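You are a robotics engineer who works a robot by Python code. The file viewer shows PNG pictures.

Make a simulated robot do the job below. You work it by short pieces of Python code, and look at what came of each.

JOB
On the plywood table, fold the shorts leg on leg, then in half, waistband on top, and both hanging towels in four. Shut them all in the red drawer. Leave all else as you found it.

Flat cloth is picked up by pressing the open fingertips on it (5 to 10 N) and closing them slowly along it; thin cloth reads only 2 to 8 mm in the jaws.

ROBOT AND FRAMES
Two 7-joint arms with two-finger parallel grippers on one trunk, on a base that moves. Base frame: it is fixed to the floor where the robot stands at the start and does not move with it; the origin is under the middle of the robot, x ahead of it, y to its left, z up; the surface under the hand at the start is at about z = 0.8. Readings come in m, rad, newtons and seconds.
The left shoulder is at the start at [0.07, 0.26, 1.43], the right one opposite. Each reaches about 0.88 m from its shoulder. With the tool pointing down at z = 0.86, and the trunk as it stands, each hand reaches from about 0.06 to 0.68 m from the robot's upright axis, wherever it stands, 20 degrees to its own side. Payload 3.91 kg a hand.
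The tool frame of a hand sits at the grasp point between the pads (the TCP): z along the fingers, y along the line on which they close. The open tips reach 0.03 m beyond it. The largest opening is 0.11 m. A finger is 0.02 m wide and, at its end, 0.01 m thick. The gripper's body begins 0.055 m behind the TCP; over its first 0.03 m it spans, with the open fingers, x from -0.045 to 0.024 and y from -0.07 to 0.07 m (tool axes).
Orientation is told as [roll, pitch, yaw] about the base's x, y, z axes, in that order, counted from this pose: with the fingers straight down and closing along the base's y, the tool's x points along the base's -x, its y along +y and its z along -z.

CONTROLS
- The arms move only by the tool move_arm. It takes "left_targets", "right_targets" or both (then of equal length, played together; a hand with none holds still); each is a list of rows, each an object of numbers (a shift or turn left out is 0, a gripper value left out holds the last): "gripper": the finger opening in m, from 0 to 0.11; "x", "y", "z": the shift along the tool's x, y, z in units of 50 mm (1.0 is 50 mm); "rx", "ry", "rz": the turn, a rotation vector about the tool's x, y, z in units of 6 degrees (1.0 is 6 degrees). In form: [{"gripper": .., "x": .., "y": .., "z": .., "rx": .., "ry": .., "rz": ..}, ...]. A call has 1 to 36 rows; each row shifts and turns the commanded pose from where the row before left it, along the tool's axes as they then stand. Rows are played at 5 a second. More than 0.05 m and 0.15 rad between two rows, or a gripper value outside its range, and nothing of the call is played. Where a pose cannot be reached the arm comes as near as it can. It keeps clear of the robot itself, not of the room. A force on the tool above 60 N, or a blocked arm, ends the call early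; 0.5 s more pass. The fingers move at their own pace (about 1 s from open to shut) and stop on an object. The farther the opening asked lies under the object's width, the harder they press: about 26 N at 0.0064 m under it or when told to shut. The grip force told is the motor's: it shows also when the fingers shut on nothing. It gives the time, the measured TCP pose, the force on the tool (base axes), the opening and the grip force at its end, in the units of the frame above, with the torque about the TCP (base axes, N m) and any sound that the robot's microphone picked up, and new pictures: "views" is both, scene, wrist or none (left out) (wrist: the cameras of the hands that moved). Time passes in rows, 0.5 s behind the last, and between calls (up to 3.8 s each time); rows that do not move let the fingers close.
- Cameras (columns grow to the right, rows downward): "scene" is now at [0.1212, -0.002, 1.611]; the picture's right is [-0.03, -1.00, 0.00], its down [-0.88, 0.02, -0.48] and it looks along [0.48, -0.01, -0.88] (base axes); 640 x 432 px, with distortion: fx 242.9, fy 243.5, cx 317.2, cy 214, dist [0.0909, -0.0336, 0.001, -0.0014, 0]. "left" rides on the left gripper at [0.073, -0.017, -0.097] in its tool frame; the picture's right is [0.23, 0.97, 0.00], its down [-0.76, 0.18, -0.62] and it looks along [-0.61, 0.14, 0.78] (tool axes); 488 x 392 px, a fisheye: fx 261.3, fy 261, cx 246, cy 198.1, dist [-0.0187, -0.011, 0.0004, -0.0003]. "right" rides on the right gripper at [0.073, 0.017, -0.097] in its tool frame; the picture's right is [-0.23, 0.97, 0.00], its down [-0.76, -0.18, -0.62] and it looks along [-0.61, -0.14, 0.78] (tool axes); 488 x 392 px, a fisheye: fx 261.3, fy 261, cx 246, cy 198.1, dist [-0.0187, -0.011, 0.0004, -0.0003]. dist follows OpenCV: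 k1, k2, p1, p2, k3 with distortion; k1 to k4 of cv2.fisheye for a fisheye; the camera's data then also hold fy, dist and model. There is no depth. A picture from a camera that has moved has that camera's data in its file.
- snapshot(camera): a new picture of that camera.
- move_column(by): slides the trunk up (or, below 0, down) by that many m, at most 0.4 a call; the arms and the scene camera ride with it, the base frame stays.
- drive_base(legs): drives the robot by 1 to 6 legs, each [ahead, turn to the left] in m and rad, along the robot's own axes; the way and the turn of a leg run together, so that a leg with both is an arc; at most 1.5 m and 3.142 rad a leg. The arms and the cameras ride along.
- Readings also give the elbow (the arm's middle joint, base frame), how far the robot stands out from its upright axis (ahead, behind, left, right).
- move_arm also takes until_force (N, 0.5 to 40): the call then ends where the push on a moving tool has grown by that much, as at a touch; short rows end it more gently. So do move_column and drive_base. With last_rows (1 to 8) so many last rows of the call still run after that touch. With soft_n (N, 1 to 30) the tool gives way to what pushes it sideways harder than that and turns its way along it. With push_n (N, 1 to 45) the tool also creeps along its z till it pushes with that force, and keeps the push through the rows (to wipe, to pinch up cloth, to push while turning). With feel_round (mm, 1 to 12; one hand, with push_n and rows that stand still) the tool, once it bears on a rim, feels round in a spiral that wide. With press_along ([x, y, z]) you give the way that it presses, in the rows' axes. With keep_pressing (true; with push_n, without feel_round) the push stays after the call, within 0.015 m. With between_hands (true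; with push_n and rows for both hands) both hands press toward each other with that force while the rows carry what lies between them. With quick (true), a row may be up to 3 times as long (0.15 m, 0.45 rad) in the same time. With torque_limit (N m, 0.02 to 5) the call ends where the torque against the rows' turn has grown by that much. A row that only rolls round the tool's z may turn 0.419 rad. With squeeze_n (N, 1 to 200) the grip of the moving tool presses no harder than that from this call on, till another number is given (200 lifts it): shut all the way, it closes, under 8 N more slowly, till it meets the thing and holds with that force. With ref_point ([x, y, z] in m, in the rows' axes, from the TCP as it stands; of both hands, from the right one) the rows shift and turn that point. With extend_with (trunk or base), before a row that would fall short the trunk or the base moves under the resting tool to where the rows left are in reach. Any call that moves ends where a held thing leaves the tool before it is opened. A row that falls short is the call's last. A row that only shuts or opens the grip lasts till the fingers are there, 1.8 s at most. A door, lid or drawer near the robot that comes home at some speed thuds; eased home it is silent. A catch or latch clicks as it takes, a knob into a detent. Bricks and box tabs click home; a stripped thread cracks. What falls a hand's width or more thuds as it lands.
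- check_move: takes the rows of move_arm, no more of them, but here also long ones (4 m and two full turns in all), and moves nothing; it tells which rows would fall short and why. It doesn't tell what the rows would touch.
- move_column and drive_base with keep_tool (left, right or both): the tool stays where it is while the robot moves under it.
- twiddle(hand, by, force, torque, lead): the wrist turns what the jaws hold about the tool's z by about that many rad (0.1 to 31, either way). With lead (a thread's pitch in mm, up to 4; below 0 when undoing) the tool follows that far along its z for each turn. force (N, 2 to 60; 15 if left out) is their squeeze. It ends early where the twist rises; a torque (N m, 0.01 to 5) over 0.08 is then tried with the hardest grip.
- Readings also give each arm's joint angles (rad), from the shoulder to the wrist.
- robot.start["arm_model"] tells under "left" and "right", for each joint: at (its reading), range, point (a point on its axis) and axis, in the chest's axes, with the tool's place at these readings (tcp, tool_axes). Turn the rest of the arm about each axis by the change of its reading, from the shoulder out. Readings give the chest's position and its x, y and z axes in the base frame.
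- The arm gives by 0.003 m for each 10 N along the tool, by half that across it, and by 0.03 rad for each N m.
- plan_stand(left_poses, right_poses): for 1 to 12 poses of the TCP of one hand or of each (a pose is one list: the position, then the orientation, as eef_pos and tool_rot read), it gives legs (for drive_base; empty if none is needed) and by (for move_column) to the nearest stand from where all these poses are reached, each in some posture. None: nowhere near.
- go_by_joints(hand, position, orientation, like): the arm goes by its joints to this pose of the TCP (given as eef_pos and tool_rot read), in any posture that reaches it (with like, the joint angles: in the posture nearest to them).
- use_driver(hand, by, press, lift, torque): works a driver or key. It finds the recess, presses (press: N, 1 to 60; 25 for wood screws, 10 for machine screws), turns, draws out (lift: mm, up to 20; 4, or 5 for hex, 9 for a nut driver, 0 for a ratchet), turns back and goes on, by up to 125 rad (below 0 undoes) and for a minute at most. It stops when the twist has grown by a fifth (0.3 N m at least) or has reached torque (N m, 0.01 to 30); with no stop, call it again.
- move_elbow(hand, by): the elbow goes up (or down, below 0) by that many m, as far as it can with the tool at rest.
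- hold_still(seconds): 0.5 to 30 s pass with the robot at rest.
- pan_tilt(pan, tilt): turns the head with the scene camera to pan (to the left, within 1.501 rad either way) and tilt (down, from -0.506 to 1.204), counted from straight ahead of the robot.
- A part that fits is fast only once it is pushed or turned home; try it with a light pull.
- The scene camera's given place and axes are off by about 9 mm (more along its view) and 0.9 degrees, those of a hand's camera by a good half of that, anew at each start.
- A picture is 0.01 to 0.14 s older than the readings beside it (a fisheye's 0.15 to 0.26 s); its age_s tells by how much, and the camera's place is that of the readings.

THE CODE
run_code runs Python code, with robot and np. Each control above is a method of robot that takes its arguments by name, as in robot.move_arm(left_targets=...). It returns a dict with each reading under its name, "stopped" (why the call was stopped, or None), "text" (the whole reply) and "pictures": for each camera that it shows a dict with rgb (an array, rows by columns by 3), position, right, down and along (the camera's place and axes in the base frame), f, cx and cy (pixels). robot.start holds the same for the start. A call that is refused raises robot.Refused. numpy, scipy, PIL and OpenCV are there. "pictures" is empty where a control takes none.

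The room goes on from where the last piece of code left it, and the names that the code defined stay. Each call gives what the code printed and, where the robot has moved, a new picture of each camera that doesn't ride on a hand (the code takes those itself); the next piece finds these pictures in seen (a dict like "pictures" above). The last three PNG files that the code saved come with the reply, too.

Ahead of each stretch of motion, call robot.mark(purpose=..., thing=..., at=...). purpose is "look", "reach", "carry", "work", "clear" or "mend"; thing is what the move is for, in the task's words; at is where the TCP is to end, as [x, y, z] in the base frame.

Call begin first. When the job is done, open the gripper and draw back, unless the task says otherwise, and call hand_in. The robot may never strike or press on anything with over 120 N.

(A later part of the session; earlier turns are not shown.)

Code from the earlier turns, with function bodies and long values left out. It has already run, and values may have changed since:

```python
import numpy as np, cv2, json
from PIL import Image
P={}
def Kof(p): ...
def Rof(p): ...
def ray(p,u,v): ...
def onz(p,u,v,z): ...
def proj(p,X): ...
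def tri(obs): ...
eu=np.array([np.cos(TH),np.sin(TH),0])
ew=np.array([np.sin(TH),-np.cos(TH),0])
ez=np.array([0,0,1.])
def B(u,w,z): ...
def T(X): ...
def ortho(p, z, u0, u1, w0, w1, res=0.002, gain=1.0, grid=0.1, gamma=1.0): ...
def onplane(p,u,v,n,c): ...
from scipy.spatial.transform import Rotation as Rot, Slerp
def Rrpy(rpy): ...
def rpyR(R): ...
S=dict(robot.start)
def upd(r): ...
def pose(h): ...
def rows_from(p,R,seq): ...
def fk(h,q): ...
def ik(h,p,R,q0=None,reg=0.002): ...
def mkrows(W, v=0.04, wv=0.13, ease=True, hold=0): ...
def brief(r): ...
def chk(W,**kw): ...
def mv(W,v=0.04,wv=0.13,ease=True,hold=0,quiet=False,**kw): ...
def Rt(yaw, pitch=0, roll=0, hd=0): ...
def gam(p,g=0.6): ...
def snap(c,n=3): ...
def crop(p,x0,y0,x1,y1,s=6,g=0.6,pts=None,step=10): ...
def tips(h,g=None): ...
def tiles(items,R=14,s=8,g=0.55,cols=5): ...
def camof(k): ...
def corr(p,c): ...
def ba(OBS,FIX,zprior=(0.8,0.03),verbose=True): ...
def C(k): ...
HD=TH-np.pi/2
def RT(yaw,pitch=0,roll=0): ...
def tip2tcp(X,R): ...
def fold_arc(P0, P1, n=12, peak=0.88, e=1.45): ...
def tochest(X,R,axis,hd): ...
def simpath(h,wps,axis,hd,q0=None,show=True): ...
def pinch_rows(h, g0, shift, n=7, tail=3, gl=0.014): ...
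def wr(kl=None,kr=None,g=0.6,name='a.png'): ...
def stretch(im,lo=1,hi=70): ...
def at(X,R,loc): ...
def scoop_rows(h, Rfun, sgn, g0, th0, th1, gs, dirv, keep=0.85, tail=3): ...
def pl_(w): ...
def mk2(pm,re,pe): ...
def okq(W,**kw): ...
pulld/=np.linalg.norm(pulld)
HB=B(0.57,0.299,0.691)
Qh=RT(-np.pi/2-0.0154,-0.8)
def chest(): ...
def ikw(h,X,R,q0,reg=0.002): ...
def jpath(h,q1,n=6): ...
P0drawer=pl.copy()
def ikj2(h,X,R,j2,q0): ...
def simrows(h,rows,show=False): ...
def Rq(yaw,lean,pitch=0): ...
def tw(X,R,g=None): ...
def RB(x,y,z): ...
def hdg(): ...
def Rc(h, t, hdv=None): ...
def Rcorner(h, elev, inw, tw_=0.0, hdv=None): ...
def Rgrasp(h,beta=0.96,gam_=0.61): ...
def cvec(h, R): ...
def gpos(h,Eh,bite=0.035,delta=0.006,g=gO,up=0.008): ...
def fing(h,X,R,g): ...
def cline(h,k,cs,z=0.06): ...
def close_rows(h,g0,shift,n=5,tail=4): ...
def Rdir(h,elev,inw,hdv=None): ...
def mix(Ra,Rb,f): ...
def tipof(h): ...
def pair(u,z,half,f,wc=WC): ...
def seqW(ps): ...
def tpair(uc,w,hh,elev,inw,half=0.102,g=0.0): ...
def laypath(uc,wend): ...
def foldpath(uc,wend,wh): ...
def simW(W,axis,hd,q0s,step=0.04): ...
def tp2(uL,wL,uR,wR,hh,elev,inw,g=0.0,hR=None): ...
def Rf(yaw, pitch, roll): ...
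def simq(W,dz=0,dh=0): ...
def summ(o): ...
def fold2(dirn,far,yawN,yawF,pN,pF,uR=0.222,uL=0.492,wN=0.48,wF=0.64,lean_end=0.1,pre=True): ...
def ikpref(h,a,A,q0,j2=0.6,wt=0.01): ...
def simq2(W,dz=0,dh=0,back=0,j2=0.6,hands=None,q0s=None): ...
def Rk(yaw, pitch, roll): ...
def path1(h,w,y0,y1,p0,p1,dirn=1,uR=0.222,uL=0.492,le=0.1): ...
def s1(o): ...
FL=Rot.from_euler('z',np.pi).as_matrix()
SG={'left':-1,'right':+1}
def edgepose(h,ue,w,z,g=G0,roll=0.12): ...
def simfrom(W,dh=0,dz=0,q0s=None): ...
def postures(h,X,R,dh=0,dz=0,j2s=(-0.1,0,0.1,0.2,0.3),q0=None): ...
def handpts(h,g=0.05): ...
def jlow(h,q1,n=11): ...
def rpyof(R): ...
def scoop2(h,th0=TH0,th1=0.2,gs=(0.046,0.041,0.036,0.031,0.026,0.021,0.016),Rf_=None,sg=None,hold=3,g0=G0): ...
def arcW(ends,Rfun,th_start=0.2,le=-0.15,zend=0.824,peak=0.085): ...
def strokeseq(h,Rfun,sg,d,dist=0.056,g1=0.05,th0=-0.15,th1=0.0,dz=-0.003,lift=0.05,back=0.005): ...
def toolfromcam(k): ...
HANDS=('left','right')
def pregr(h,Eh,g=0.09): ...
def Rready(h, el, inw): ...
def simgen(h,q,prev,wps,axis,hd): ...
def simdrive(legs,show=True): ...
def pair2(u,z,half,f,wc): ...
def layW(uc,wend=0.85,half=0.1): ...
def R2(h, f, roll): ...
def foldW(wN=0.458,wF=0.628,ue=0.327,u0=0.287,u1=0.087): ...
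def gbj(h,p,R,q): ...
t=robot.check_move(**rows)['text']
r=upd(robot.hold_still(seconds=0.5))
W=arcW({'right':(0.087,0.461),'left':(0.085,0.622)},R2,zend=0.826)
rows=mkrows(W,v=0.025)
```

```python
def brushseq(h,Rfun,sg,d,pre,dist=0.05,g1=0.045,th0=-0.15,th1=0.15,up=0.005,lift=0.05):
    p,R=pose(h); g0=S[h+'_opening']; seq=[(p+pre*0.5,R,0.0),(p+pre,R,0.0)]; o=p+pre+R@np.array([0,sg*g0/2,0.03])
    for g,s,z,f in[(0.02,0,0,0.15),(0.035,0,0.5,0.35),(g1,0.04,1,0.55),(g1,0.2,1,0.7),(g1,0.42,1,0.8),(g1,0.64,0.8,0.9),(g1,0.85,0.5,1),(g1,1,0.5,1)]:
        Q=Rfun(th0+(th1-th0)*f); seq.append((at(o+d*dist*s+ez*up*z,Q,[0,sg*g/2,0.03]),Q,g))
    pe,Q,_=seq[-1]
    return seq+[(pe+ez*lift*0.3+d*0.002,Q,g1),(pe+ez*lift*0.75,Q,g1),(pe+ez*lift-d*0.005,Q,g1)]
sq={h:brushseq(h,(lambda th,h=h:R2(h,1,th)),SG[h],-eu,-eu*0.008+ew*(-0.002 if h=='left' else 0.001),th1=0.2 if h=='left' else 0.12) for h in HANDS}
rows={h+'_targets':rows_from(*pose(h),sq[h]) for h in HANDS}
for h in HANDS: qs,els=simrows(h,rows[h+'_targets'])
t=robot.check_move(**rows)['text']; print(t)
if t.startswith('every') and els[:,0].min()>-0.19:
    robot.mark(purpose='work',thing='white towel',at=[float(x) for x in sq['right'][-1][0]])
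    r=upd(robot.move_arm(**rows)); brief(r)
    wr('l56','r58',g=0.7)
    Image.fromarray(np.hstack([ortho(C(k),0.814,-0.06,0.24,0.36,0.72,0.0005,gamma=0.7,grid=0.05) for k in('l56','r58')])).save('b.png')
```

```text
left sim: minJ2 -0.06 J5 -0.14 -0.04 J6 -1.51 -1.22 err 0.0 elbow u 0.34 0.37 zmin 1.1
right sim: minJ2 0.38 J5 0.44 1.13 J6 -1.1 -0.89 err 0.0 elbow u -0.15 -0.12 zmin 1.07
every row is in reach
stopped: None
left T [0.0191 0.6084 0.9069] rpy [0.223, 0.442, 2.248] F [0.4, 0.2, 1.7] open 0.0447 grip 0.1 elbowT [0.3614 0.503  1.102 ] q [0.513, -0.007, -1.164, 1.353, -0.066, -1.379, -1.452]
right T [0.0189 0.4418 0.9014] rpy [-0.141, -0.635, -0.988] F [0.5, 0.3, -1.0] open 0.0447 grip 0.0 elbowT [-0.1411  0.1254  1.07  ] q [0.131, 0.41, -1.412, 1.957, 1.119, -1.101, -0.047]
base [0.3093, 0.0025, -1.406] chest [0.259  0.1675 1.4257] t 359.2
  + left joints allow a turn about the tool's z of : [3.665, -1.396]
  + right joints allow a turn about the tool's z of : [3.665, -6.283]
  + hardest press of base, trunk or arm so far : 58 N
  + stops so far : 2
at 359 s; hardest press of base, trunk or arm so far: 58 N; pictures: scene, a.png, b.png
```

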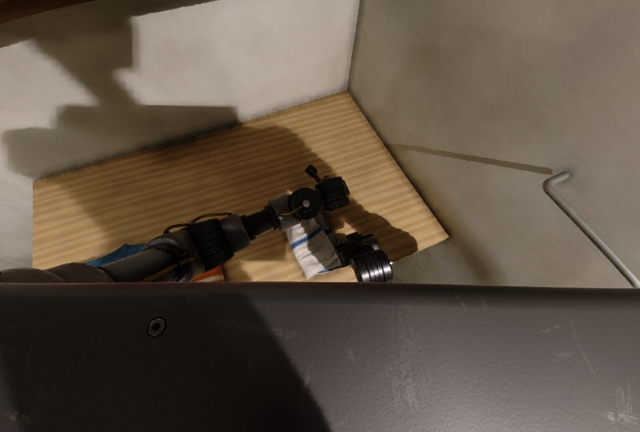

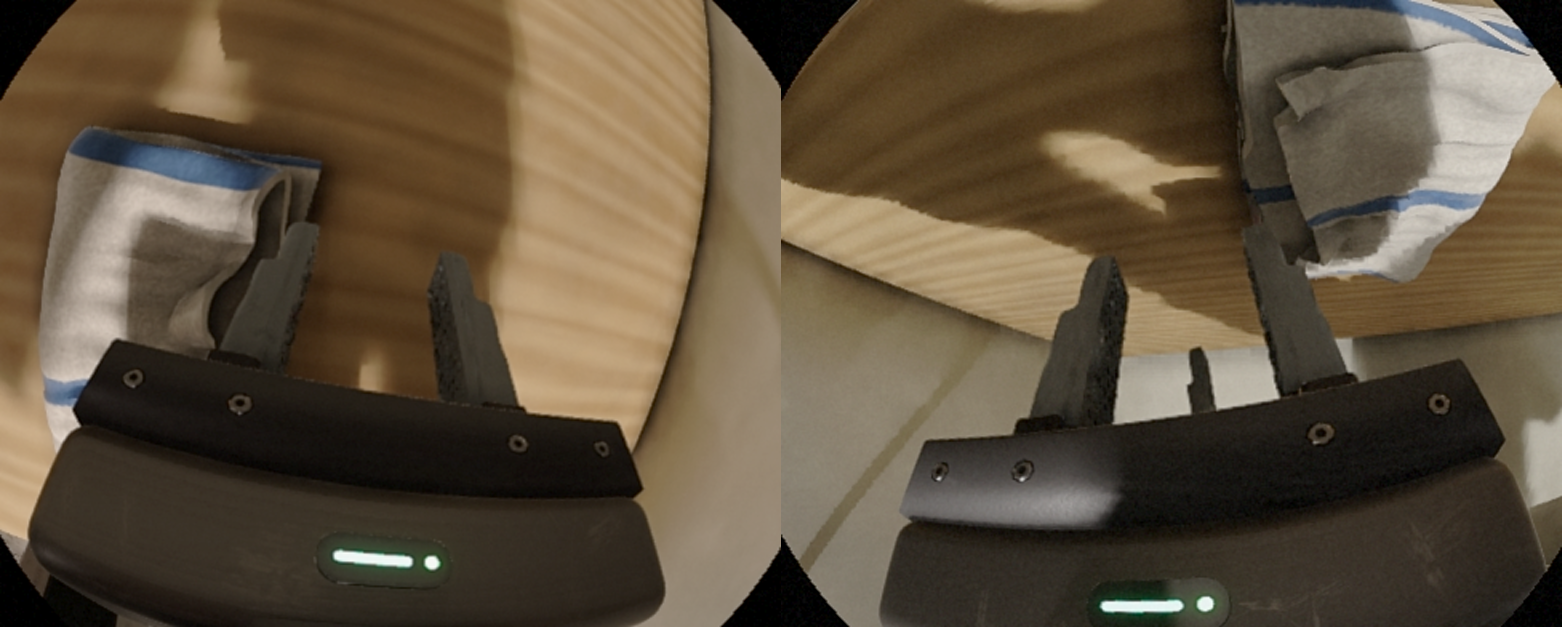

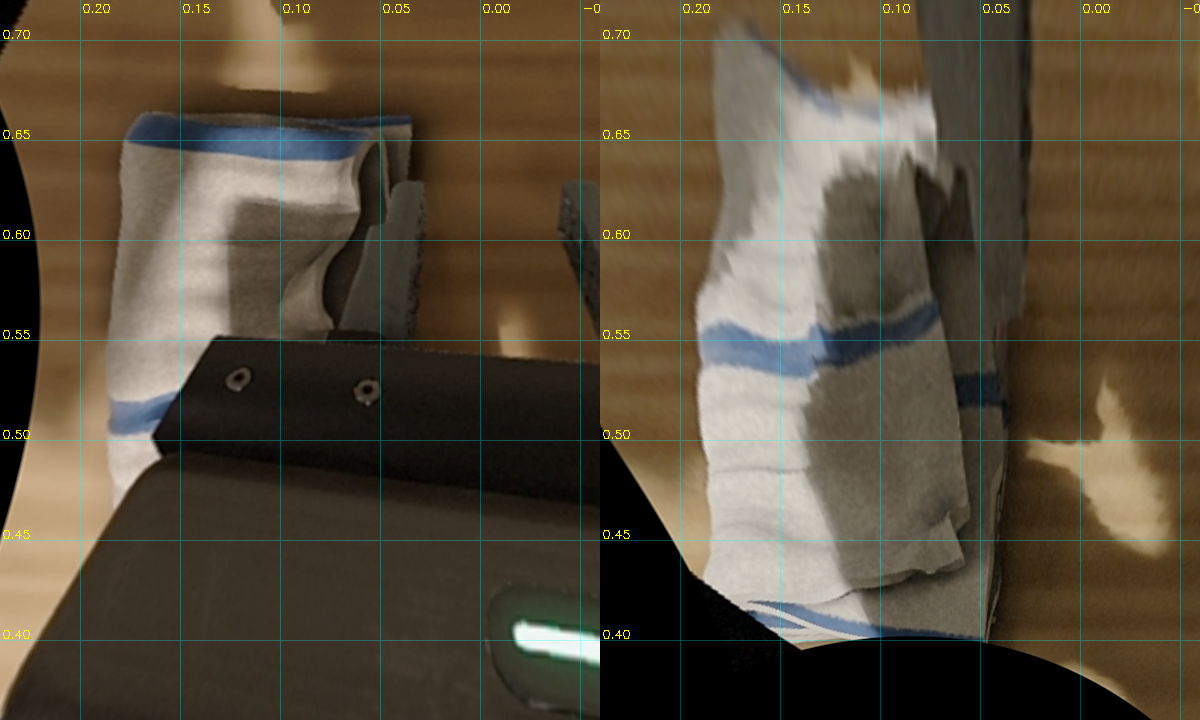

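```python
print(T(pulld),T(HB),T(P0drawer),[T(Qh[:,i]).round(2) for i in range(3)])
def simst(h,wps,hrel,dz,q0,j2=0.6,show=True,pref=True):
    c=chest()[0]; axis=np.array([c[0],c[1],1.426+dz]); hd=HD+hrel; H=Rot.from_euler('z',hd).as_matrix()
    a,A=tochest(wps[0][0],wps[0][1],axis,hd)
    q,e=ikpref(h,a,A,np.array(q0,float),j2) if pref else ik(h,a,A,np.array(q0,float))
    out=[(e,q,T(H@fk(h,q)[2][3]+axis))]; prev=wps[0][:2]
    for wp in wps[1:]:
        qs,es,el=simgen(h,q,prev,[wp],axis,hd); q=qs[-1]; prev=wp[:2]; out.append((es.max(),q,T(H@el[-1]+axis)))
    if show:
        for e,q,el in out: print('    ',round(float(e),4),q.round(2),el.round(2))
    return out
for hrel in(0.5,0.75):
  for dz in(0,-0.12):
    print('pull',hrel,dz)
    simst('left',[(P0drawer-Qh[:,2]*0.06,Qh),(P0drawer,Qh),(P0drawer+pulld*0.2,Qh),(P0drawer+pulld*0.42,Qh),(P0drawer+pulld*0.42-Qh[:,2]*0.06,Qh)],hrel,dz,[-0.37,0.39,-0.32,1.38,-0.19,-0.07,-1.44],j2=0.35)
```

```text
[-0.0154 -0.9999 -0.    ] [0.57  0.299 0.691] [0.57   0.2923 0.701 ] [array([1.  , 0.01, 0.01]), array([-0.02,  0.7 ,  0.72]), array([ 0.  ,  0.72, -0.7 ])]
pull 0.5 0
     0.0 [-0.54  0.36 -0.36  1.47 -0.07 -0.03 -1.52] [ 0.55 -0.1   1.1 ]
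     0.0 [-0.39  0.28 -0.4   1.24 -0.08  0.03 -1.54] [ 0.55 -0.04  1.08]
     0.0 [-0.67  0.4  -0.35  1.15 -0.05  0.41 -1.54] [ 0.55 -0.13  1.13]
     0.0069 [-0.55  0.35 -0.43  0.18 -0.    1.24 -1.52] [ 0.54 -0.1   1.1 ]
     0.0035 [-0.56  0.36 -0.41  0.03 -0.08  1.42 -1.59] [ 0.55 -0.1   1.11]
pull 0.5 -0.12
     0.0 [-0.76  0.37 -0.17  1.98 -0.2  -0.34 -1.5 ] [ 0.53 -0.15  1.03]
     0.0 [-0.61  0.31 -0.22  1.8  -0.2  -0.33 -1.54] [ 0.53 -0.11  0.99]
     0.0 [-0.99  0.44 -0.1   1.72 -0.15  0.13 -1.55] [ 0.53 -0.21  1.09]
     0.0001 [-1.15  0.52 -0.15  1.22 -0.02  0.79 -1.53] [ 0.54 -0.24  1.14]
     0.0001 [-1.15  0.69 -0.66  1.15  0.77  0.79 -1.01] [ 0.59 -0.24  1.16]
pull 0.75 0
     0.0 [-0.35  0.38 -0.51  1.43 -0.2  -0.13 -1.56] [ 0.52 -0.11  1.08]
     0.0 [-0.2   0.27 -0.55  1.17 -0.19 -0.05 -1.6 ] [ 0.53 -0.05  1.06]
     0.0 [-0.49  0.49 -0.47  1.2  -0.18  0.27 -1.59] [ 0.53 -0.17  1.11]
     0.0 [-0.56  0.57 -0.51  0.67 -0.17  0.9  -1.63] [ 0.54 -0.2   1.14]
     0.0 [-0.73  0.65 -0.42  0.82 -0.16  0.91 -1.61] [ 0.53 -0.24  1.18]
pull 0.75 -0.12
     0.0 [-0.53  0.39 -0.28  1.94 -0.38 -0.47 -1.49] [ 0.49 -0.16  0.99]
     0.0 [-0.4   0.3  -0.34  1.74 -0.35 -0.43 -1.57] [ 0.49 -0.11  0.96]
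     0.0 [-0.8   0.54 -0.17  1.77 -0.33 -0.03 -1.56] [ 0.49 -0.24  1.06]
     0.0 [-1.06  0.68 -0.07  1.4  -0.3   0.58 -1.64] [ 0.51 -0.3   1.13]
     0.0001 [-1.15  0.55  0.34  1.39 -0.77  0.57 -1.89] [ 0.46 -0.3   1.15]
at 359 s; hardest press of base, trunk or arm so far: 58 N; pictures: none, as the robot has not moved
```

```python
def Rp(yaw,pitch,roll,flip): 
    R=Rk(yaw,pitch,roll); return R@FL if flip else R
q0R=[0.1,0.5,-0.6,1.8,0,-1.0,-1.0]
def pickW(u,w,pit,flip,rl=-0.3):
    return [tw(B(u,w,0.87),Rp(np.pi/2,pit,0.15,flip)),tw(B(u,w-0.03,0.812),Rp(np.pi/2,pit,0.27,flip)),tw(B(u,w-0.06,0.95),Rp(np.pi/2,pit,0.1,flip)),tw(B(u,w-0.17,1.09),Rp(np.pi/2,pit,rl,flip))]
def layD(w,pit,flip):
    return [tw(B(0.52,w,0.93),Rp(np.pi,pit,0.1,flip)),tw(B(0.62,w,0.80),Rp(np.pi,pit,0.15,flip)),tw(B(0.735,w,0.665),Rp(np.pi,pit,0.25,flip))]
for pit in(-0.4,):
  for dz in(0,-0.08,-0.14):
    print('dz',dz,'white pick h=.75'); simst('right',pickW(0.115,0.65,pit,True),0.75,dz,q0R,j2=0.4)
    print('   orange pick h=1.5'); simst('right',pickW(0.48,0.65,pit,True),1.5,dz,q0R,j2=0.4)
    for w in(0.07,0.21):
        print('   lay',w); simst('right',layD(w,pit,True),1.5,dz,q0R,j2=0.4)
```

```text
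dz 0 white pick h=.75
     0.0 [-0.45  0.72  0.36  1.76 -1.39 -0.36 -2.61] [-0.14  0.5   1.16]
     0.0 [-0.38  0.66  0.24  1.52 -1.35 -0.35 -2.76] [-0.11  0.5   1.14]
     0.0 [-0.67  0.73  0.52  2.23 -1.46 -0.36 -2.29] [-0.18  0.47  1.2 ]
     0.1052 [-1.15  0.15  0.94  2.51 -1.14 -0.21 -3.  ] [-0.17  0.21  1.26]
   orange pick h=1.5
     0.0 [-0.62  0.55  0.52  1.89 -1.12 -0.53 -2.16] [0.14 0.63 1.15]
     0.0 [-0.54  0.48  0.44  1.68 -1.06 -0.44 -2.32] [0.15 0.61 1.13]
     0.0 [-0.67  0.65  0.47  2.32 -1.28 -0.69 -1.66] [0.13 0.66 1.18]
     0.1095 [ 0.23  0.81 -1.2   2.51  0.   -2.01 -2.02] [0.37 0.69 1.15]
   lay 0.07
     0.0 [ 0.99 -0.03 -1.79  1.8  -1.04 -0.56 -1.58] [0.62 0.41 1.21]
     0.0 [ 0.89 -0.11 -1.88  1.06 -0.75 -0.15 -2.12] [0.6  0.38 1.19]
     0.0913 [ 0.76 -0.38 -2.57  0.21 -0.29  0.57 -1.85] [0.54 0.29 1.16]
   lay 0.21
     0.0 [ 1.23  0.26 -2.15  2.1  -0.66 -0.53 -1.65] [0.65 0.53 1.28]
     0.0 [ 1.07  0.17 -2.18  1.4  -0.5  -0.08 -2.02] [0.63 0.49 1.23]
     0.0555 [ 0.77 -0.2  -2.57  0.2  -0.24  0.7  -1.95] [0.55 0.36 1.14]
dz -0.08 white pick h=.75
     0.0 [-0.57  0.91  0.42  2.03 -1.39 -0.23 -2.31] [-0.17  0.53  1.14]
     0.0 [-0.5   0.83  0.27  1.84 -1.36 -0.23 -2.43] [-0.16  0.52  1.11]
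     0.0 [-0.79  0.93  0.69  2.47 -1.45 -0.19 -1.97] [-0.2   0.51  1.18]
     0.1545 [-1.15  0.15  1.42  2.51 -1.4   0.27 -2.91] [-0.18  0.21  1.19]
   orange pick h=1.5
     0.0 [ 0.35  1.61 -1.58  2.17  0.06 -0.39 -1.61] [0.29 0.81 1.33]
     0.0 [ 0.3   1.45 -1.62  2.01  0.14 -0.27 -1.6 ] [0.3  0.8  1.27]
     0.0022 [ 0.3   1.69 -1.39  2.51 -0.11 -0.7  -1.49] [0.28 0.81 1.36]
     0.1724 [-1.13  2.57  0.82  2.51 -1.21 -0.24  0.12] [0.6  0.64 1.47]
   lay 0.07
     0.0 [ 1.25 -0.1  -1.82  2.   -1.07 -0.45 -1.25] [0.67 0.39 1.22]
     0.0 [ 1.09 -0.07 -1.93  1.38 -0.79 -0.17 -1.84] [0.64 0.4  1.16]
     0.0421 [ 0.87 -0.4  -2.57  0.27 -0.35  0.67 -1.8 ] [0.57 0.29 1.11]
   lay 0.21
     0.0 [ 1.44  0.21 -2.12  2.3  -0.74 -0.5  -1.38] [0.68 0.51 1.28]
     0.0 [ 1.24  0.22 -2.18  1.68 -0.56 -0.14 -1.85] [0.65 0.51 1.21]
     0.0048 [ 0.87 -0.22 -2.57  0.23 -0.34  0.82 -1.95] [0.58 0.35 1.09]
dz -0.14 white pick h=.75
     0.0 [ 0.69  1.69 -1.52  2.21 -0.52 -0.06 -2.05] [-0.17  0.65  1.3 ]
     0.0 [ 0.62  1.56 -1.61  2.09 -0.43 -0.   -2.08] [-0.15  0.67  1.26]
     0.0101 [-0.15  2.01 -1.02  2.51 -0.06 -0.16 -2.06] [-0.12  0.66  1.42]
     0.1627 [ 0.55  2.57 -2.16  2.51  0.19  0.46 -2.92] [-0.17  0.43  1.54]
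   orange pick h=1.5
     0.0 [ 0.46  1.76 -1.56  2.31 -0.07 -0.38 -1.54] [0.27 0.81 1.32]
     0.0 [ 0.4   1.6  -1.64  2.18  0.06 -0.3  -1.57] [0.29 0.81 1.27]
     0.0359 [-0.13  1.92 -0.99  2.51 -0.01 -0.46 -1.4 ] [0.32 0.8  1.39]
     0.1762 [-0.72  2.57  0.86  2.51 -1.14  0.2   0.05] [0.53 0.63 1.52]
   lay 0.07
     0.0 [ 1.46 -0.14 -1.81  2.11 -1.03 -0.34 -1.05] [0.68 0.37 1.24]
     0.0 [ 1.26 -0.07 -1.96  1.56 -0.79 -0.15 -1.64] [0.67 0.4  1.16]
     0.0111 [ 1.01 -0.4  -2.57  0.4  -0.37  0.71 -1.73] [0.6  0.29 1.08]
   lay 0.21
     0.0 [ 1.62  0.18 -2.08  2.42 -0.76 -0.42 -1.19] [0.68 0.5  1.29]
     0.0 [ 1.38  0.24 -2.16  1.84 -0.6  -0.14 -1.72] [0.67 0.52 1.2 ]
     0.0 [ 1.12 -0.05 -2.32  0.79 -0.51  0.52 -2.02] [0.64 0.41 1.1 ]
at 359 s; hardest press of base, trunk or arm so far: 58 N; pictures: none, as the robot has not moved
```

```python
HR=0.8
def RN(roll,pit=-0.35,yaw=0.0):
    # near-edge grip, left hand: jaws close along w, pad-plane lean toward -u, roll>0 leans the fingers toward +w; camera on the +u side
    return Rk(-np.pi/2+yaw,pit,roll)
print([T(RN(0.2)[:,i]).round(2) for i in range(3)])
print('pull'); o=simst('left',[(P0drawer-Qh[:,2]*0.06,Qh),(P0drawer,Qh),(P0drawer+pulld*0.2,Qh),(P0drawer+pulld*0.42,Qh),(P0drawer+pulld*0.42-Qh[:,2]*0.05,Qh)],HR,0,[-0.37,0.39,-0.32,1.38,-0.19,-0.07,-1.44],j2=0.35)
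for pit in(-0.2,-0.4):
    print('orange',pit)
    wps=[(P0drawer+pulld*0.42-Qh[:,2]*0.05,Qh),tw(B(0.55,-0.1,0.87),RN(0.6,pit/2)),tw(B(0.47,0.42,0.87),RN(0.15,pit)),tw(B(0.47,0.445,0.812),RN(0.27,pit)),tw(B(0.47,0.38,0.92),RN(0.5,pit)),tw(B(0.47,0.29,0.99),RN(0.6,pit)),tw(B(0.47,0.27,0.86),RN(0.5,pit)),tw(B(0.47,0.17,0.73),RN(0.4,pit)),tw(B(0.47,0.06,0.645),RN(0.27,pit))]
    simst('left',wps,HR,0,o[-1][1],pref=False)
print('white')
for pit in(-0.3,-0.5):
  for flip in(True,False):
    print(pit,flip)
    wps=[tw(B(0.115,0.65,0.87),Rp(np.pi/2,pit,0.15,flip)),tw(B(0.115,0.62,0.812),Rp(np.pi/2,pit,0.27,flip)),tw(B(0.13,0.68,0.96),Rp(np.pi/2,pit,0.0,flip)),tw(B(0.25,0.74,1.09),Rp(np.pi/2+0.2,pit,-0.5,flip)),tw(B(0.45,0.60,1.11),Rp(np.pi/2+0.7,pit,-0.6,flip))]
    simst('right',wps,HR,0,q0R,j2=0.5)
```

```text
[array([ 0.94,  0.07, -0.34]), array([0.  , 0.98, 0.2 ]), array([-0.34,  0.19, -0.92])]
pull
     0.0 [-0.3   0.38 -0.55  1.42 -0.22 -0.15 -1.56] [ 0.52 -0.12  1.08]
     0.0 [-0.16  0.26 -0.59  1.15 -0.21 -0.06 -1.6 ] [ 0.52 -0.05  1.06]
     0.0 [-0.45  0.51 -0.52  1.21 -0.2   0.25 -1.59] [ 0.52 -0.18  1.11]
     0.0 [-0.54  0.61 -0.54  0.72 -0.19  0.86 -1.63] [ 0.53 -0.21  1.14]
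     0.0 [-0.67  0.68 -0.47  0.85 -0.18  0.86 -1.61] [ 0.53 -0.25  1.17]
orange -0.2
     0.0 [-0.67  0.68 -0.47  0.85 -0.18  0.86 -1.61] [ 0.53 -0.25  1.17]
     0.0 [-1.15  1.2  -0.55  1.87  0.29  0.15 -1.24] [ 0.64 -0.31  1.34]
     0.0 [ 0.58  0.09 -1.17  1.57 -1.46 -0.87  0.3 ] [0.65 0.18 1.12]
     0.0 [ 0.53  0.14 -1.29  1.44 -0.94 -0.82 -0.16] [0.65 0.15 1.1 ]
     0.0 [ 0.46  0.41 -1.25  2.07 -0.98 -1.   -0.  ] [0.7  0.06 1.11]
     0.0 [ 0.4   0.62 -1.27  2.48 -1.01 -1.13  0.13] [ 0.72 -0.02  1.13]
     0.0001 [-0.04  0.62 -1.04  2.09 -0.44 -0.92 -0.79] [ 0.63 -0.11  1.1 ]
     0.0 [-0.18  0.65 -1.09  1.71 -0.17 -0.59 -1.07] [ 0.6  -0.15  1.11]
     0.0 [-0.24  0.63 -1.12  1.36 -0.12 -0.37 -1.12] [ 0.58 -0.16  1.11]
orange -0.4
     0.0 [-0.67  0.68 -0.47  0.85 -0.18  0.86 -1.61] [ 0.53 -0.25  1.17]
     0.0 [-1.15  1.22 -0.47  1.85  0.13  0.2  -1.22] [ 0.65 -0.31  1.34]
     0.0 [ 0.51  0.12 -0.98  1.5  -1.46 -0.71  0.06] [0.65 0.15 1.1 ]
     0.0 [ 0.45  0.13 -1.04  1.33 -1.07 -0.66 -0.35] [0.64 0.14 1.09]
     0.0 [ 0.32  0.4  -0.95  1.99 -1.14 -0.73 -0.15] [0.67 0.03 1.09]
     0.0 [ 0.22  0.64 -0.91  2.42 -1.14 -0.75 -0.02] [ 0.7  -0.06  1.12]
     0.0 [-0.01  0.6  -0.87  2.01 -0.83 -0.66 -0.59] [ 0.64 -0.1   1.1 ]
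     0.0 [-0.17  0.62 -0.9   1.61 -0.56 -0.42 -0.98] [ 0.61 -0.14  1.11]
     0.0 [-0.21  0.6  -0.94  1.25 -0.48 -0.22 -1.13] [ 0.59 -0.14  1.1 ]
white
-0.3 True
     0.0 [-0.49  0.75  0.34  1.81 -1.39 -0.42 -2.51] [-0.13  0.52  1.17]
     0.0 [-0.42  0.69  0.23  1.58 -1.34 -0.41 -2.66] [-0.11  0.52  1.15]
     0.0 [-0.54  0.88  0.47  2.13 -1.47 -0.42 -2.22] [-0.15  0.55  1.21]
     0.0 [ 0.1   1.21 -0.15  2.5  -1.47 -0.72 -1.79] [-0.09  0.69  1.29]
     0.009 [ 1.91  0.4  -2.56  2.5  -0.49 -1.04 -1.55] [0.28 0.74 1.52]
-0.3 False
     0.0 [-0.49  0.75  0.34  1.81 -1.39 -0.42  0.63] [-0.13  0.52  1.17]
     0.0 [-0.42  0.69  0.23  1.58 -1.34 -0.41  0.48] [-0.11  0.52  1.15]
     0.0 [-0.54  0.88  0.47  2.13 -1.47 -0.42  0.93] [-0.15  0.55  1.21]
     0.0 [ 0.1   1.21 -0.15  2.5  -1.47 -0.72  1.35] [-0.09  0.69  1.29]
     0.0091 [ 1.91  0.4  -2.56  2.5  -0.49 -1.04  1.59] [0.28 0.74 1.52]
-0.5 True
     0.0 [-0.58  0.69  0.46  1.73 -1.29 -0.23 -2.72] [-0.14  0.49  1.17]
     0.0 [-0.49  0.65  0.33  1.49 -1.27 -0.21 -2.85] [-0.12  0.49  1.15]
     0.0 [-0.65  0.76  0.63  2.05 -1.35 -0.26 -2.48] [-0.16  0.5   1.2 ]
     0.0 [-0.33  0.95  0.47  2.41 -1.34 -0.52 -2.31] [-0.12  0.6   1.22]
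     0.0004 [ 0.82  0.89 -1.    2.49 -1.19 -0.79 -2.07] [0.08 0.74 1.26]
-0.5 False
     0.0 [-0.58  0.69  0.46  1.73 -1.29 -0.23  0.42] [-0.14  0.49  1.17]
     0.0 [-0.49  0.65  0.33  1.49 -1.27 -0.21  0.29] [-0.12  0.49  1.15]
     0.0 [-0.65  0.76  0.63  2.05 -1.35 -0.26  0.66] [-0.16  0.5   1.2 ]
     0.0 [-0.33  0.95  0.47  2.41 -1.33 -0.52  0.83] [-0.12  0.6   1.22]
     0.0004 [ 0.83  0.89 -1.    2.49 -1.19 -0.79  1.07] [0.08 0.74 1.26]
at 359 s; hardest press of base, trunk or arm so far: 58 N; pictures: none, as the robot has not moved
```

```python
h0=hdg()-HD; cT=T(chest()[0])
def rel(ahead,lat,z,hr): 
    return B(cT[0]+ahead*np.sin(hr)+lat*np.cos(hr),cT[1]+ahead*np.cos(hr)-lat*np.sin(hr),z)
for pit in(-0.4,-0.55):
  for flip in(False,True):
    print(pit,flip)
    wps=[pose('right'),tw(B(0.115,0.635,0.87),Rp(np.pi/2,pit,0.15,flip)),tw(B(0.115,0.635,0.81),Rp(np.pi/2,pit,0.15,flip)),tw(B(0.115,0.62,0.812),Rp(np.pi/2,pit,0.27,flip)),tw(B(0.11,0.60,0.96),Rp(np.pi/2,pit,0.0,flip)),tw(rel(0.50,-0.03,1.10,h0),Rp(np.pi/2+h0+0.15,pit,-0.5,flip))]
    o=simst('right',wps,h0,0,S['right_joint angles'],pref=False)
    for hr,dz in((1.5,-0.17),):
        wps=[tw(rel(0.50,-0.03,1.10+dz,hr),Rp(np.pi/2+hr+0.15,pit,-0.5,flip)),tw(B(0.76,0.15,0.88),Rp(np.pi,pit,-0.3,flip)),tw(B(0.67,0.15,0.75),Rp(np.pi,pit,-0.3,flip)),tw(B(0.58,0.15,0.665),Rp(np.pi,pit,-0.3,flip))]
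        print('  toward'); simst('right',wps,hr,dz,o[-1][1],pref=False)
        wps=[wps[0],tw(B(0.55,0.15,0.88),Rp(np.pi,pit,-0.1,flip)),tw(B(0.64,0.15,0.76),Rp(np.pi,pit,0.1,flip)),tw(B(0.74,0.15,0.665),Rp(np.pi,pit,0.2,flip))]
        print('  away'); simst('right',wps,hr,dz,o[-1][1],pref=False)
```

```text
-0.4 False
     0.0 [ 0.13  0.41 -1.41  1.95  1.11 -1.1  -0.04] [-0.14  0.13  1.07]
     0.0001 [ 0.94 -0.26 -0.6   0.17 -1.2  -0.75 -0.39] [-0.02  0.45  1.23]
     0.0001 [ 0.8  -0.31 -0.09  0.14 -0.54 -1.1  -1.18] [-0.01  0.43  1.2 ]
     0.0001 [ 0.78 -0.36  0.07  0.17 -0.19 -1.28 -1.49] [0.   0.43 1.19]
     0.0522 [ 0.59 -0.4   0.27  0.89 -1.47 -1.69 -0.48] [0.03 0.39 1.15]
     0.0827 [ 0.2  -0.4  -0.15  2.1   0.14 -1.88 -1.8 ] [0.09 0.28 1.09]
  toward
     0.0 [ 0.2  -0.4  -0.15  2.1   0.14 -1.88 -1.8 ] [0.42 0.29 0.92]
     0.0 [ 0.25 -0.37 -0.37  1.82  0.17 -1.79 -1.45] [0.43 0.29 0.93]
     0.0 [-0.11 -0.32 -0.38  1.81  0.12 -1.45 -1.52] [0.31 0.3  0.9 ]
     0.0 [-0.35 -0.29 -0.35  1.75  0.04 -1.16 -1.55] [0.22 0.31 0.91]
  away
     0.0 [ 0.2  -0.4  -0.15  2.1   0.14 -1.88 -1.8 ] [0.42 0.29 0.92]
     0.0099 [-0.16 -0.25 -0.64  2.3   0.01 -2.01 -1.09] [0.29 0.32 0.89]
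     0.0033 [ 0.02 -0.4  -0.28  1.72  0.11 -1.86 -1.42] [0.36 0.28 0.91]
     0.0133 [ 0.45 -0.36  0.08  0.87 -0.53 -1.48 -0.96] [0.5  0.31 0.95]
-0.4 True
     0.0 [ 0.13  0.41 -1.41  1.95  1.11 -1.1  -0.04] [-0.14  0.13  1.07]
     0.0003 [ 0.51 -0.4   0.07  0.86 -0.44 -1.63  1.82] [0.05 0.37 1.14]
     0.0 [ 0.63 -0.35  0.02  0.47 -0.3  -1.33  1.71] [0.02 0.39 1.16]
     0.0001 [ 0.74 -0.37  0.07  0.24 -0.16 -1.33  1.62] [0.01 0.42 1.19]
     0.0522 [ 0.59 -0.4   0.27  0.89 -1.47 -1.69  2.66] [0.03 0.39 1.15]
     0.0827 [ 0.2  -0.4  -0.15  2.1   0.14 -1.88  1.35] [0.09 0.28 1.09]
  toward
     0.0 [ 0.2  -0.4  -0.15  2.1   0.14 -1.88  1.35] [0.42 0.29 0.92]
     0.0 [ 0.25 -0.37 -0.37  1.82  0.17 -1.79  1.7 ] [0.43 0.29 0.93]
     0.0 [-0.11 -0.32 -0.38  1.81  0.12 -1.45  1.62] [0.31 0.3  0.9 ]
     0.0 [-0.35 -0.29 -0.35  1.75  0.04 -1.16  1.59] [0.22 0.31 0.91]
  away
     0.0 [ 0.2  -0.4  -0.15  2.1   0.14 -1.88  1.35] [0.42 0.29 0.92]
     0.0099 [-0.16 -0.25 -0.64  2.3   0.01 -2.01  2.05] [0.29 0.32 0.89]
     0.0033 [ 0.02 -0.4  -0.28  1.72  0.11 -1.86  1.72] [0.36 0.28 0.91]
     0.0133 [ 0.45 -0.36  0.08  0.87 -0.53 -1.48  2.18] [0.5  0.31 0.95]
-0.55 False
     0.0 [ 0.13  0.41 -1.41  1.95  1.11 -1.1  -0.04] [-0.14  0.13  1.07]
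     0.0002 [ 1.07 -0.23 -1.81  0.37 -1.08  0.5   0.27] [-0.03  0.46  1.25]
     0.0006 [ 0.96 -0.3  -2.57  0.23 -0.34  0.96  0.95] [0.   0.43 1.2 ]
     0.0088 [ 0.98 -0.3  -2.57  0.28 -0.41  1.02  0.97] [-0.    0.44  1.21]
     0.0 [ 1.46  0.11 -2.24  1.48 -0.42  0.25  1.03] [-0.17  0.46  1.37]
     0.0 [ 1.68  0.46 -2.19  2.08 -0.31 -0.44  1.02] [-0.28  0.39  1.45]
  toward
     0.0 [ 1.68  0.46 -2.19  2.08 -0.31 -0.44  1.02] [0.65 0.6  1.28]
     0.0 [ 1.59  0.19 -2.14  1.82 -0.42 -0.32  1.3 ] [0.68 0.51 1.25]
     0.0 [ 1.28  0.17 -2.27  1.81 -0.19 -0.58  1.07] [0.66 0.5  1.13]
     0.0 [ 1.03  0.14 -2.4   1.74  0.09 -0.72  0.84] [0.62 0.49 1.04]
  away
     0.0 [ 1.68  0.46 -2.19  2.08 -0.31 -0.44  1.02] [0.65 0.6  1.28]
     0.0 [ 1.58  0.06 -2.22  2.33 -0.49 -0.7   1.74] [0.69 0.46 1.24]
     0.0 [ 1.37  0.13 -2.27  1.73 -0.33 -0.13  1.39] [0.67 0.49 1.16]
     0.0 [ 1.16 -0.05 -2.34  0.92 -0.3   0.45  1.27] [0.65 0.41 1.09]
-0.55 True
     0.0 [ 0.13  0.41 -1.41  1.95  1.11 -1.1  -0.04] [-0.14  0.13  1.07]
     0.0004 [ 0.55 -0.4   0.28  0.77 -0.57 -1.62  1.82] [0.04 0.38 1.14]
     0.0001 [ 0.7  -0.33  0.23  0.3  -0.26 -1.28  1.54] [-0.    0.41  1.17]
     0.0032 [ 0.77 -0.35  0.29  0.18 -0.   -1.32  1.36] [-0.    0.42  1.19]
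     0.0514 [ 0.65 -0.4   0.51  0.76 -1.47 -1.72  2.52] [0.02 0.4  1.16]
     0.0961 [ 0.31 -0.05 -0.08  1.87 -1.47 -0.98  3.  ] [-0.05  0.27  1.08]
  toward
     0.0841 [ 0.31 -0.05 -0.08  1.87 -1.47 -0.98  3.  ] [0.46 0.42 0.91]
     0.0801 [ 0.35 -0.4   0.04  1.58 -1.47 -1.42  2.97] [0.47 0.3  0.94]
     0.0452 [ 0.02 -0.33  0.02  1.71 -1.31 -1.31  2.69] [0.36 0.31 0.9 ]
     0.0 [-0.24 -0.08 -0.33  1.71 -0.65 -1.02  2.34] [0.25 0.39 0.88]
  away
     0.0841 [ 0.31 -0.05 -0.08  1.87 -1.47 -0.98  3.  ] [0.46 0.42 0.91]
     0.1087 [-0.25 -0.36 -0.5   2.33  0.14 -2.    1.73] [0.26 0.28 0.91]
     0.0 [ 0.03 -0.4  -0.3   1.7   0.67 -1.87  1.21] [0.36 0.28 0.91]
     0.0676 [ 0.39 -0.4  -0.1   1.11  1.04 -1.79  0.77] [0.48 0.29 0.95]
at 359 s; hardest press of base, trunk or arm so far: 58 N; pictures: none, as the robot has not moved
```

```python
HR=0.65
for flip in(False,True):
    pit=-0.5
    print('flip',flip)
    wps=[tw(B(0.115,0.635,0.87),Rp(np.pi/2,pit,0.15,flip)),tw(B(0.115,0.635,0.81),Rp(np.pi/2,pit,0.15,flip)),tw(B(0.115,0.62,0.812),Rp(np.pi/2,pit,0.27,flip)),tw(B(0.125,0.66,0.95),Rp(np.pi/2,pit,0.0,flip)),tw(B(0.25,0.72,1.06),Rp(np.pi/2+0.25,pit,-0.35,flip)),tw(rel(0.52,-0.10,1.09,HR),Rp(np.pi/2+HR-0.15,pit,-0.45,flip))]
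    o=simst('right',wps,HR,0,q0R,j2=0.75)
    if flip: continue
    for hr,dz in((1.6,-0.17),(1.75,-0.17)):
        w0=tw(rel(0.52,-0.10,1.09+dz,hr),Rp(np.pi/2+hr-0.15,pit,-0.45,flip)); print(hr,T(w0[0]).round(2))
        wps=[w0,tw(B(0.54,0.13,0.885),Rp(np.pi,pit,-0.1,flip)),tw(B(0.63,0.13,0.76),Rp(np.pi,pit,0.1,flip)),tw(B(0.735,0.13,0.665),Rp(np.pi,pit,0.2,flip))]
        print('  away'); simst('right',wps,hr,dz,o[-1][1],pref=False)
        wps=[w0,tw(B(0.78,0.13,0.885),Rp(np.pi,pit,-0.3,flip)),tw(B(0.68,0.13,0.76),Rp(np.pi,pit,-0.3,flip)),tw(B(0.58,0.13,0.665),Rp(np.pi,pit,-0.3,flip))]
        print('  toward'); simst('right',wps,hr,dz,o[-1][1],pref=False)
for hr in(1.6,1.75):
    print('shut',hr); simst('left',[(P0drawer+pulld*0.42-Qh[:,2]*0.06,Qh),(P0drawer+pulld*0.42,Qh),(P0drawer+pulld*0.2,Qh),(P0drawer,Qh)],hr,-0.17,[0.2,0.8,-1.0,1.8,0,0,-1.5],j2=0.8)
```

```text
flip False
     0.0 [-0.39  0.89  0.03  1.77 -1.09 -0.19  0.55] [-0.18  0.51  1.2 ]
     0.0 [-0.31  0.81 -0.07  1.55 -1.02 -0.19  0.36] [-0.15  0.5   1.17]
     0.0 [-0.26  0.81 -0.1   1.5  -1.13 -0.13  0.42] [-0.15  0.52  1.16]
     0.0 [-0.49  0.98  0.21  2.05 -1.11 -0.27  0.73] [-0.2   0.52  1.23]
     0.0 [ 0.12  1.   -0.1   2.25 -1.32 -0.45  0.85] [-0.12  0.62  1.22]
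     0.0 [ 0.84  0.52 -0.84  2.08 -1.47 -0.73  1.1 ] [0.12 0.69 1.21]
1.6 [0.77 0.27 0.94]
  away
     0.0 [ 0.84  0.52 -0.84  2.08 -1.47 -0.73  1.1 ] [0.61 0.58 1.04]
     0.0 [ 1.13  0.13 -1.59  2.4  -1.47 -0.74  2.13] [0.68 0.43 1.09]
     0.0 [ 0.89  0.32 -1.47  1.75 -1.03 -0.42  1.17] [0.63 0.51 1.03]
     0.0 [ 0.93  0.09 -1.55  0.9  -0.92  0.05  0.73] [0.64 0.42 1.03]
  toward
     0.0 [ 0.84  0.52 -0.84  2.08 -1.47 -0.73  1.1 ] [0.61 0.58 1.04]
     0.0 [ 0.89  0.23 -0.94  1.73 -1.41 -0.7   0.96] [0.64 0.48 1.03]
     0.0 [ 0.54  0.31 -1.08  1.81 -0.96 -0.9   0.6 ] [0.54 0.51 0.95]
     0.0 [ 0.33  0.37 -1.35  1.77 -0.28 -0.9   0.12] [0.46 0.53 0.91]
1.75 [0.78 0.19 0.94]
  away
     0.0 [ 0.84  0.52 -0.84  2.08 -1.47 -0.73  1.1 ] [0.67 0.53 1.04]
     0.0001 [ 1.33  0.13 -1.87  2.51 -1.31 -0.87  2.41] [0.74 0.37 1.16]
     0.0 [ 1.    0.48 -1.69  1.9  -0.81 -0.44  1.31] [0.69 0.5  1.06]
     0.0 [ 0.97  0.32 -1.72  1.19 -0.72  0.05  0.98] [0.69 0.45 1.04]
  toward
     0.0 [ 0.84  0.52 -0.84  2.08 -1.47 -0.73  1.1 ] [0.67 0.53 1.04]
     0.0 [ 0.84  0.39 -0.89  1.9  -1.45 -0.71  1.12] [0.67 0.48 1.03]
     0.0 [ 0.45  0.44 -0.99  1.94 -0.94 -0.95  0.65] [0.57 0.52 0.95]
     0.0 [ 0.22  0.46 -1.28  1.85 -0.13 -0.93  0.04] [0.48 0.54 0.91]
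flip True
     0.0 [-0.39  0.89  0.03  1.77 -1.09 -0.19 -2.59] [-0.18  0.51  1.2 ]
     0.0 [-0.31  0.81 -0.07  1.55 -1.02 -0.19 -2.78] [-0.15  0.5   1.17]
     0.0 [-0.26  0.81 -0.1   1.5  -1.13 -0.13 -2.72] [-0.15  0.52  1.16]
     0.0 [-0.49  0.98  0.21  2.05 -1.11 -0.27 -2.42] [-0.2   0.52  1.23]
     0.0 [ 0.12  1.   -0.1   2.25 -1.32 -0.45 -2.29] [-0.12  0.62  1.22]
     0.0 [ 0.84  0.52 -0.84  2.08 -1.47 -0.73 -2.04] [0.12 0.69 1.21]
shut 1.6
     0.0 [ 1.21  1.04 -2.49  1.72  0.05  0.38 -1.04] [ 0.5  -0.42  1.16]
     0.0 [ 1.07  0.91 -2.43  1.64  0.12  0.31 -1.  ] [ 0.52 -0.39  1.12]
     0.0 [ 0.98  0.51 -2.28  1.75  0.07 -0.15 -0.8 ] [ 0.59 -0.27  1.05]
     0.0 [ 0.91  0.05 -2.14  1.48 -0.08 -0.3  -0.58] [ 0.61 -0.1   1.01]
shut 1.75
     0.0 [ 1.27  0.85 -2.49  1.64 -0.01  0.42 -1.  ] [ 0.48 -0.41  1.15]
     0.0 [ 1.14  0.73 -2.44  1.56  0.04  0.36 -0.97] [ 0.49 -0.38  1.11]
     0.0 [ 1.04  0.36 -2.29  1.66 -0.01 -0.07 -0.77] [ 0.56 -0.26  1.05]
     0.0 [ 0.93 -0.09 -2.17  1.37 -0.14 -0.19 -0.58] [ 0.58 -0.09  1.02]
at 359 s; hardest press of base, trunk or arm so far: 58 N; pictures: none, as the robot has not moved
```

```python
for h in HANDS:
    p,R=pose(h); print(h,(p+handpts(h)@R.T)[:,2].min().round(3))
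turn=HR-(hdg()-HD)
robot.mark(purpose='reach',thing='red drawer',at=[float(x) for x in P0drawer])
r=upd(robot.drive_base(legs=[[0,turn*0.985]])); brief(r); print(hdg()-HD)
P['s53']=snap('scene',4)
Image.fromarray(ortho(C('s53'),0.812,-0.05,0.95,0.25,0.8,0.0008,gamma=0.7)).save('b.png')
WL=[tw(B(0.56,0.36,0.92),mix(pose('left')[1],Qh,0.6),0.028),tw(B(0.57,0.24,0.85),Qh,0.028),(P0drawer-Qh[:,2]*0.06,Qh,0.028),(P0drawer,Qh,0.028),(P0drawer+pulld*0.42,Qh,0)]
WR=[tw(B(0.115,0.635,0.875),Rp(np.pi/2,-0.5,0.15,False),0.07),tw(B(0.115,0.635,0.81),Rp(np.pi/2,-0.5,0.15,False),0.07),tw(B(0.125,0.66,0.95),Rp(np.pi/2,-0.5,0.0,False))]
o=simfrom({'left':WL,'right':WR})
for h in HANDS: print(h,o[h][1].max().round(4),'minJ2',o[h][0][:,1].min().round(2),'elbow u',o[h][2][:,0].min().round(2)); print(o[h][3].round(2))
```

```text
left 0.869
right 0.868
stopped: None
left T [0.5192 0.5961 0.9068] rpy [0.223, 0.442, -2.988] F [0.2, 0.5, 2.1] open 0.0447 grip 0.1 elbowT [0.6004 0.2468 1.102 ] q [0.513, -0.009, -1.168, 1.353, -0.065, -1.381, -1.45]
right T [0.3759 0.5137 0.9007] rpy [-0.141, -0.635, 0.058] F [-0.1, 0.4, -0.5] open 0.0447 grip 0.1 elbowT [0.0223 0.4926 1.07  ] q [0.131, 0.412, -1.41, 1.953, 1.112, -1.1, -0.042]
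base [0.3081, -0.0021, -0.363] chest [0.2586 0.1678 1.4257] t 362.4
  + hardest press of base, trunk or arm so far : 58 N
  + stops so far : 2
0.6336443120082108
left 0.0001 minJ2 0.07 elbow u 0.52
[[ 0.27  0.69 -1.55  2.21  0.72 -1.14 -1.52]
 [ 0.05  0.92 -1.67  1.98  0.74 -0.42 -1.14]
 [ 0.08  0.66 -1.64  1.42  0.62 -0.21 -0.9 ]
 [ 0.13  0.51 -1.6   1.17  0.54 -0.14 -0.82]
 [-0.51  0.4  -0.76  0.26  0.5   1.13 -1.05]]
right 0.0 minJ2 0.55 elbow u -0.19
[[ 0.32  1.32 -1.31  1.84 -0.36 -0.02  0.85]
 [ 0.29  1.18 -1.34  1.63 -0.3   0.04  0.77]
 [ 0.37  1.47 -1.26  2.08 -0.36 -0.18  0.88]]
at 362 s; hardest press of base, trunk or arm so far: 58 N; pictures: scene, b.png
```

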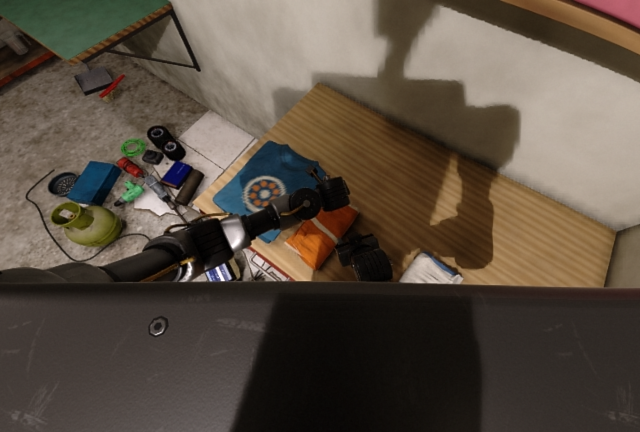

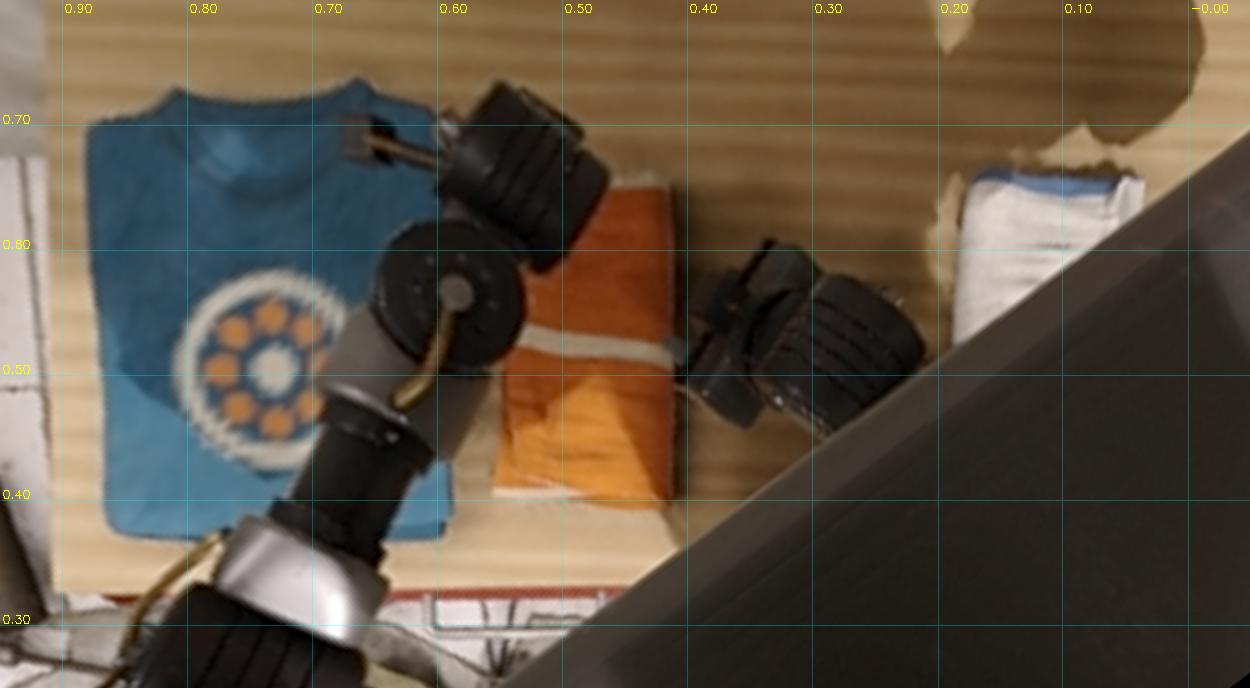

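```python
Image.fromarray(ortho(C('s53'),0.691,0.45,0.95,0.2,0.45,0.0004,gamma=0.7,grid=0.05)).save('b.png')
Image.fromarray(ortho(C('s53'),0.812,-0.02,0.24,0.5,0.72,0.0004,gamma=0.9,grid=0.02)).save('c.png')
hvR=tw(B(0.115,0.635,0.88),Rp(np.pi/2,-0.5,0.15,False),0.07)
qs=postures('right',*hvR[:2],j2s=(0.7,0.8),q0=[-0.39,0.89,0.03,1.77,-1.09,-0.19,0.55])
jlow('right',qs[1],7); jpath('right',qs[1],7)
```

```text
0.7 0.0 [-0.33  0.7   0.27  1.76 -1.42 -0.32  0.5 ] [-0.15  0.48  1.15]
   0.8 0.0 [-0.36  0.8   0.15  1.78 -1.27 -0.26  0.54] [-0.17  0.49  1.17]
[0.375 0.514 0.901] low 6 [0.401 0.494 0.867]
[0.378 0.564 0.9  ] low 6 [0.404 0.545 0.865]
[0.362 0.605 0.894] low 6 [0.386 0.585 0.858]
[0.325 0.633 0.884] low 6 [0.345 0.61  0.848]
[0.266 0.649 0.877] low 6 [0.282 0.621 0.842]
[0.189 0.651 0.882] low 6 [0.2   0.617 0.85 ]
[0.101 0.639 0.906] low 7 [0.106 0.669 0.87 ]
[0.375 0.514 0.901] z [ 0.44  0.41 -0.8 ] elb [0.02 0.49 1.07]
[0.378 0.564 0.9  ] z [ 0.5   0.45 -0.74] elb [-0.01  0.49  1.08]
[0.362 0.605 0.894] z [ 0.56  0.43 -0.71] elb [-0.04  0.49  1.09]
[0.325 0.633 0.884] z [ 0.6   0.35 -0.72] elb [-0.08  0.49  1.1 ]
[0.266 0.649 0.877] z [ 0.6   0.22 -0.77] elb [-0.11  0.49  1.12]
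[0.189 0.651 0.882] z [ 0.56  0.06 -0.83] elb [-0.14  0.49  1.15]
[0.101 0.639 0.906] z [ 0.48 -0.13 -0.87] elb [-0.17  0.49  1.17]
at 362 s; hardest press of base, trunk or arm so far: 58 N; pictures: b.png, c.png
```

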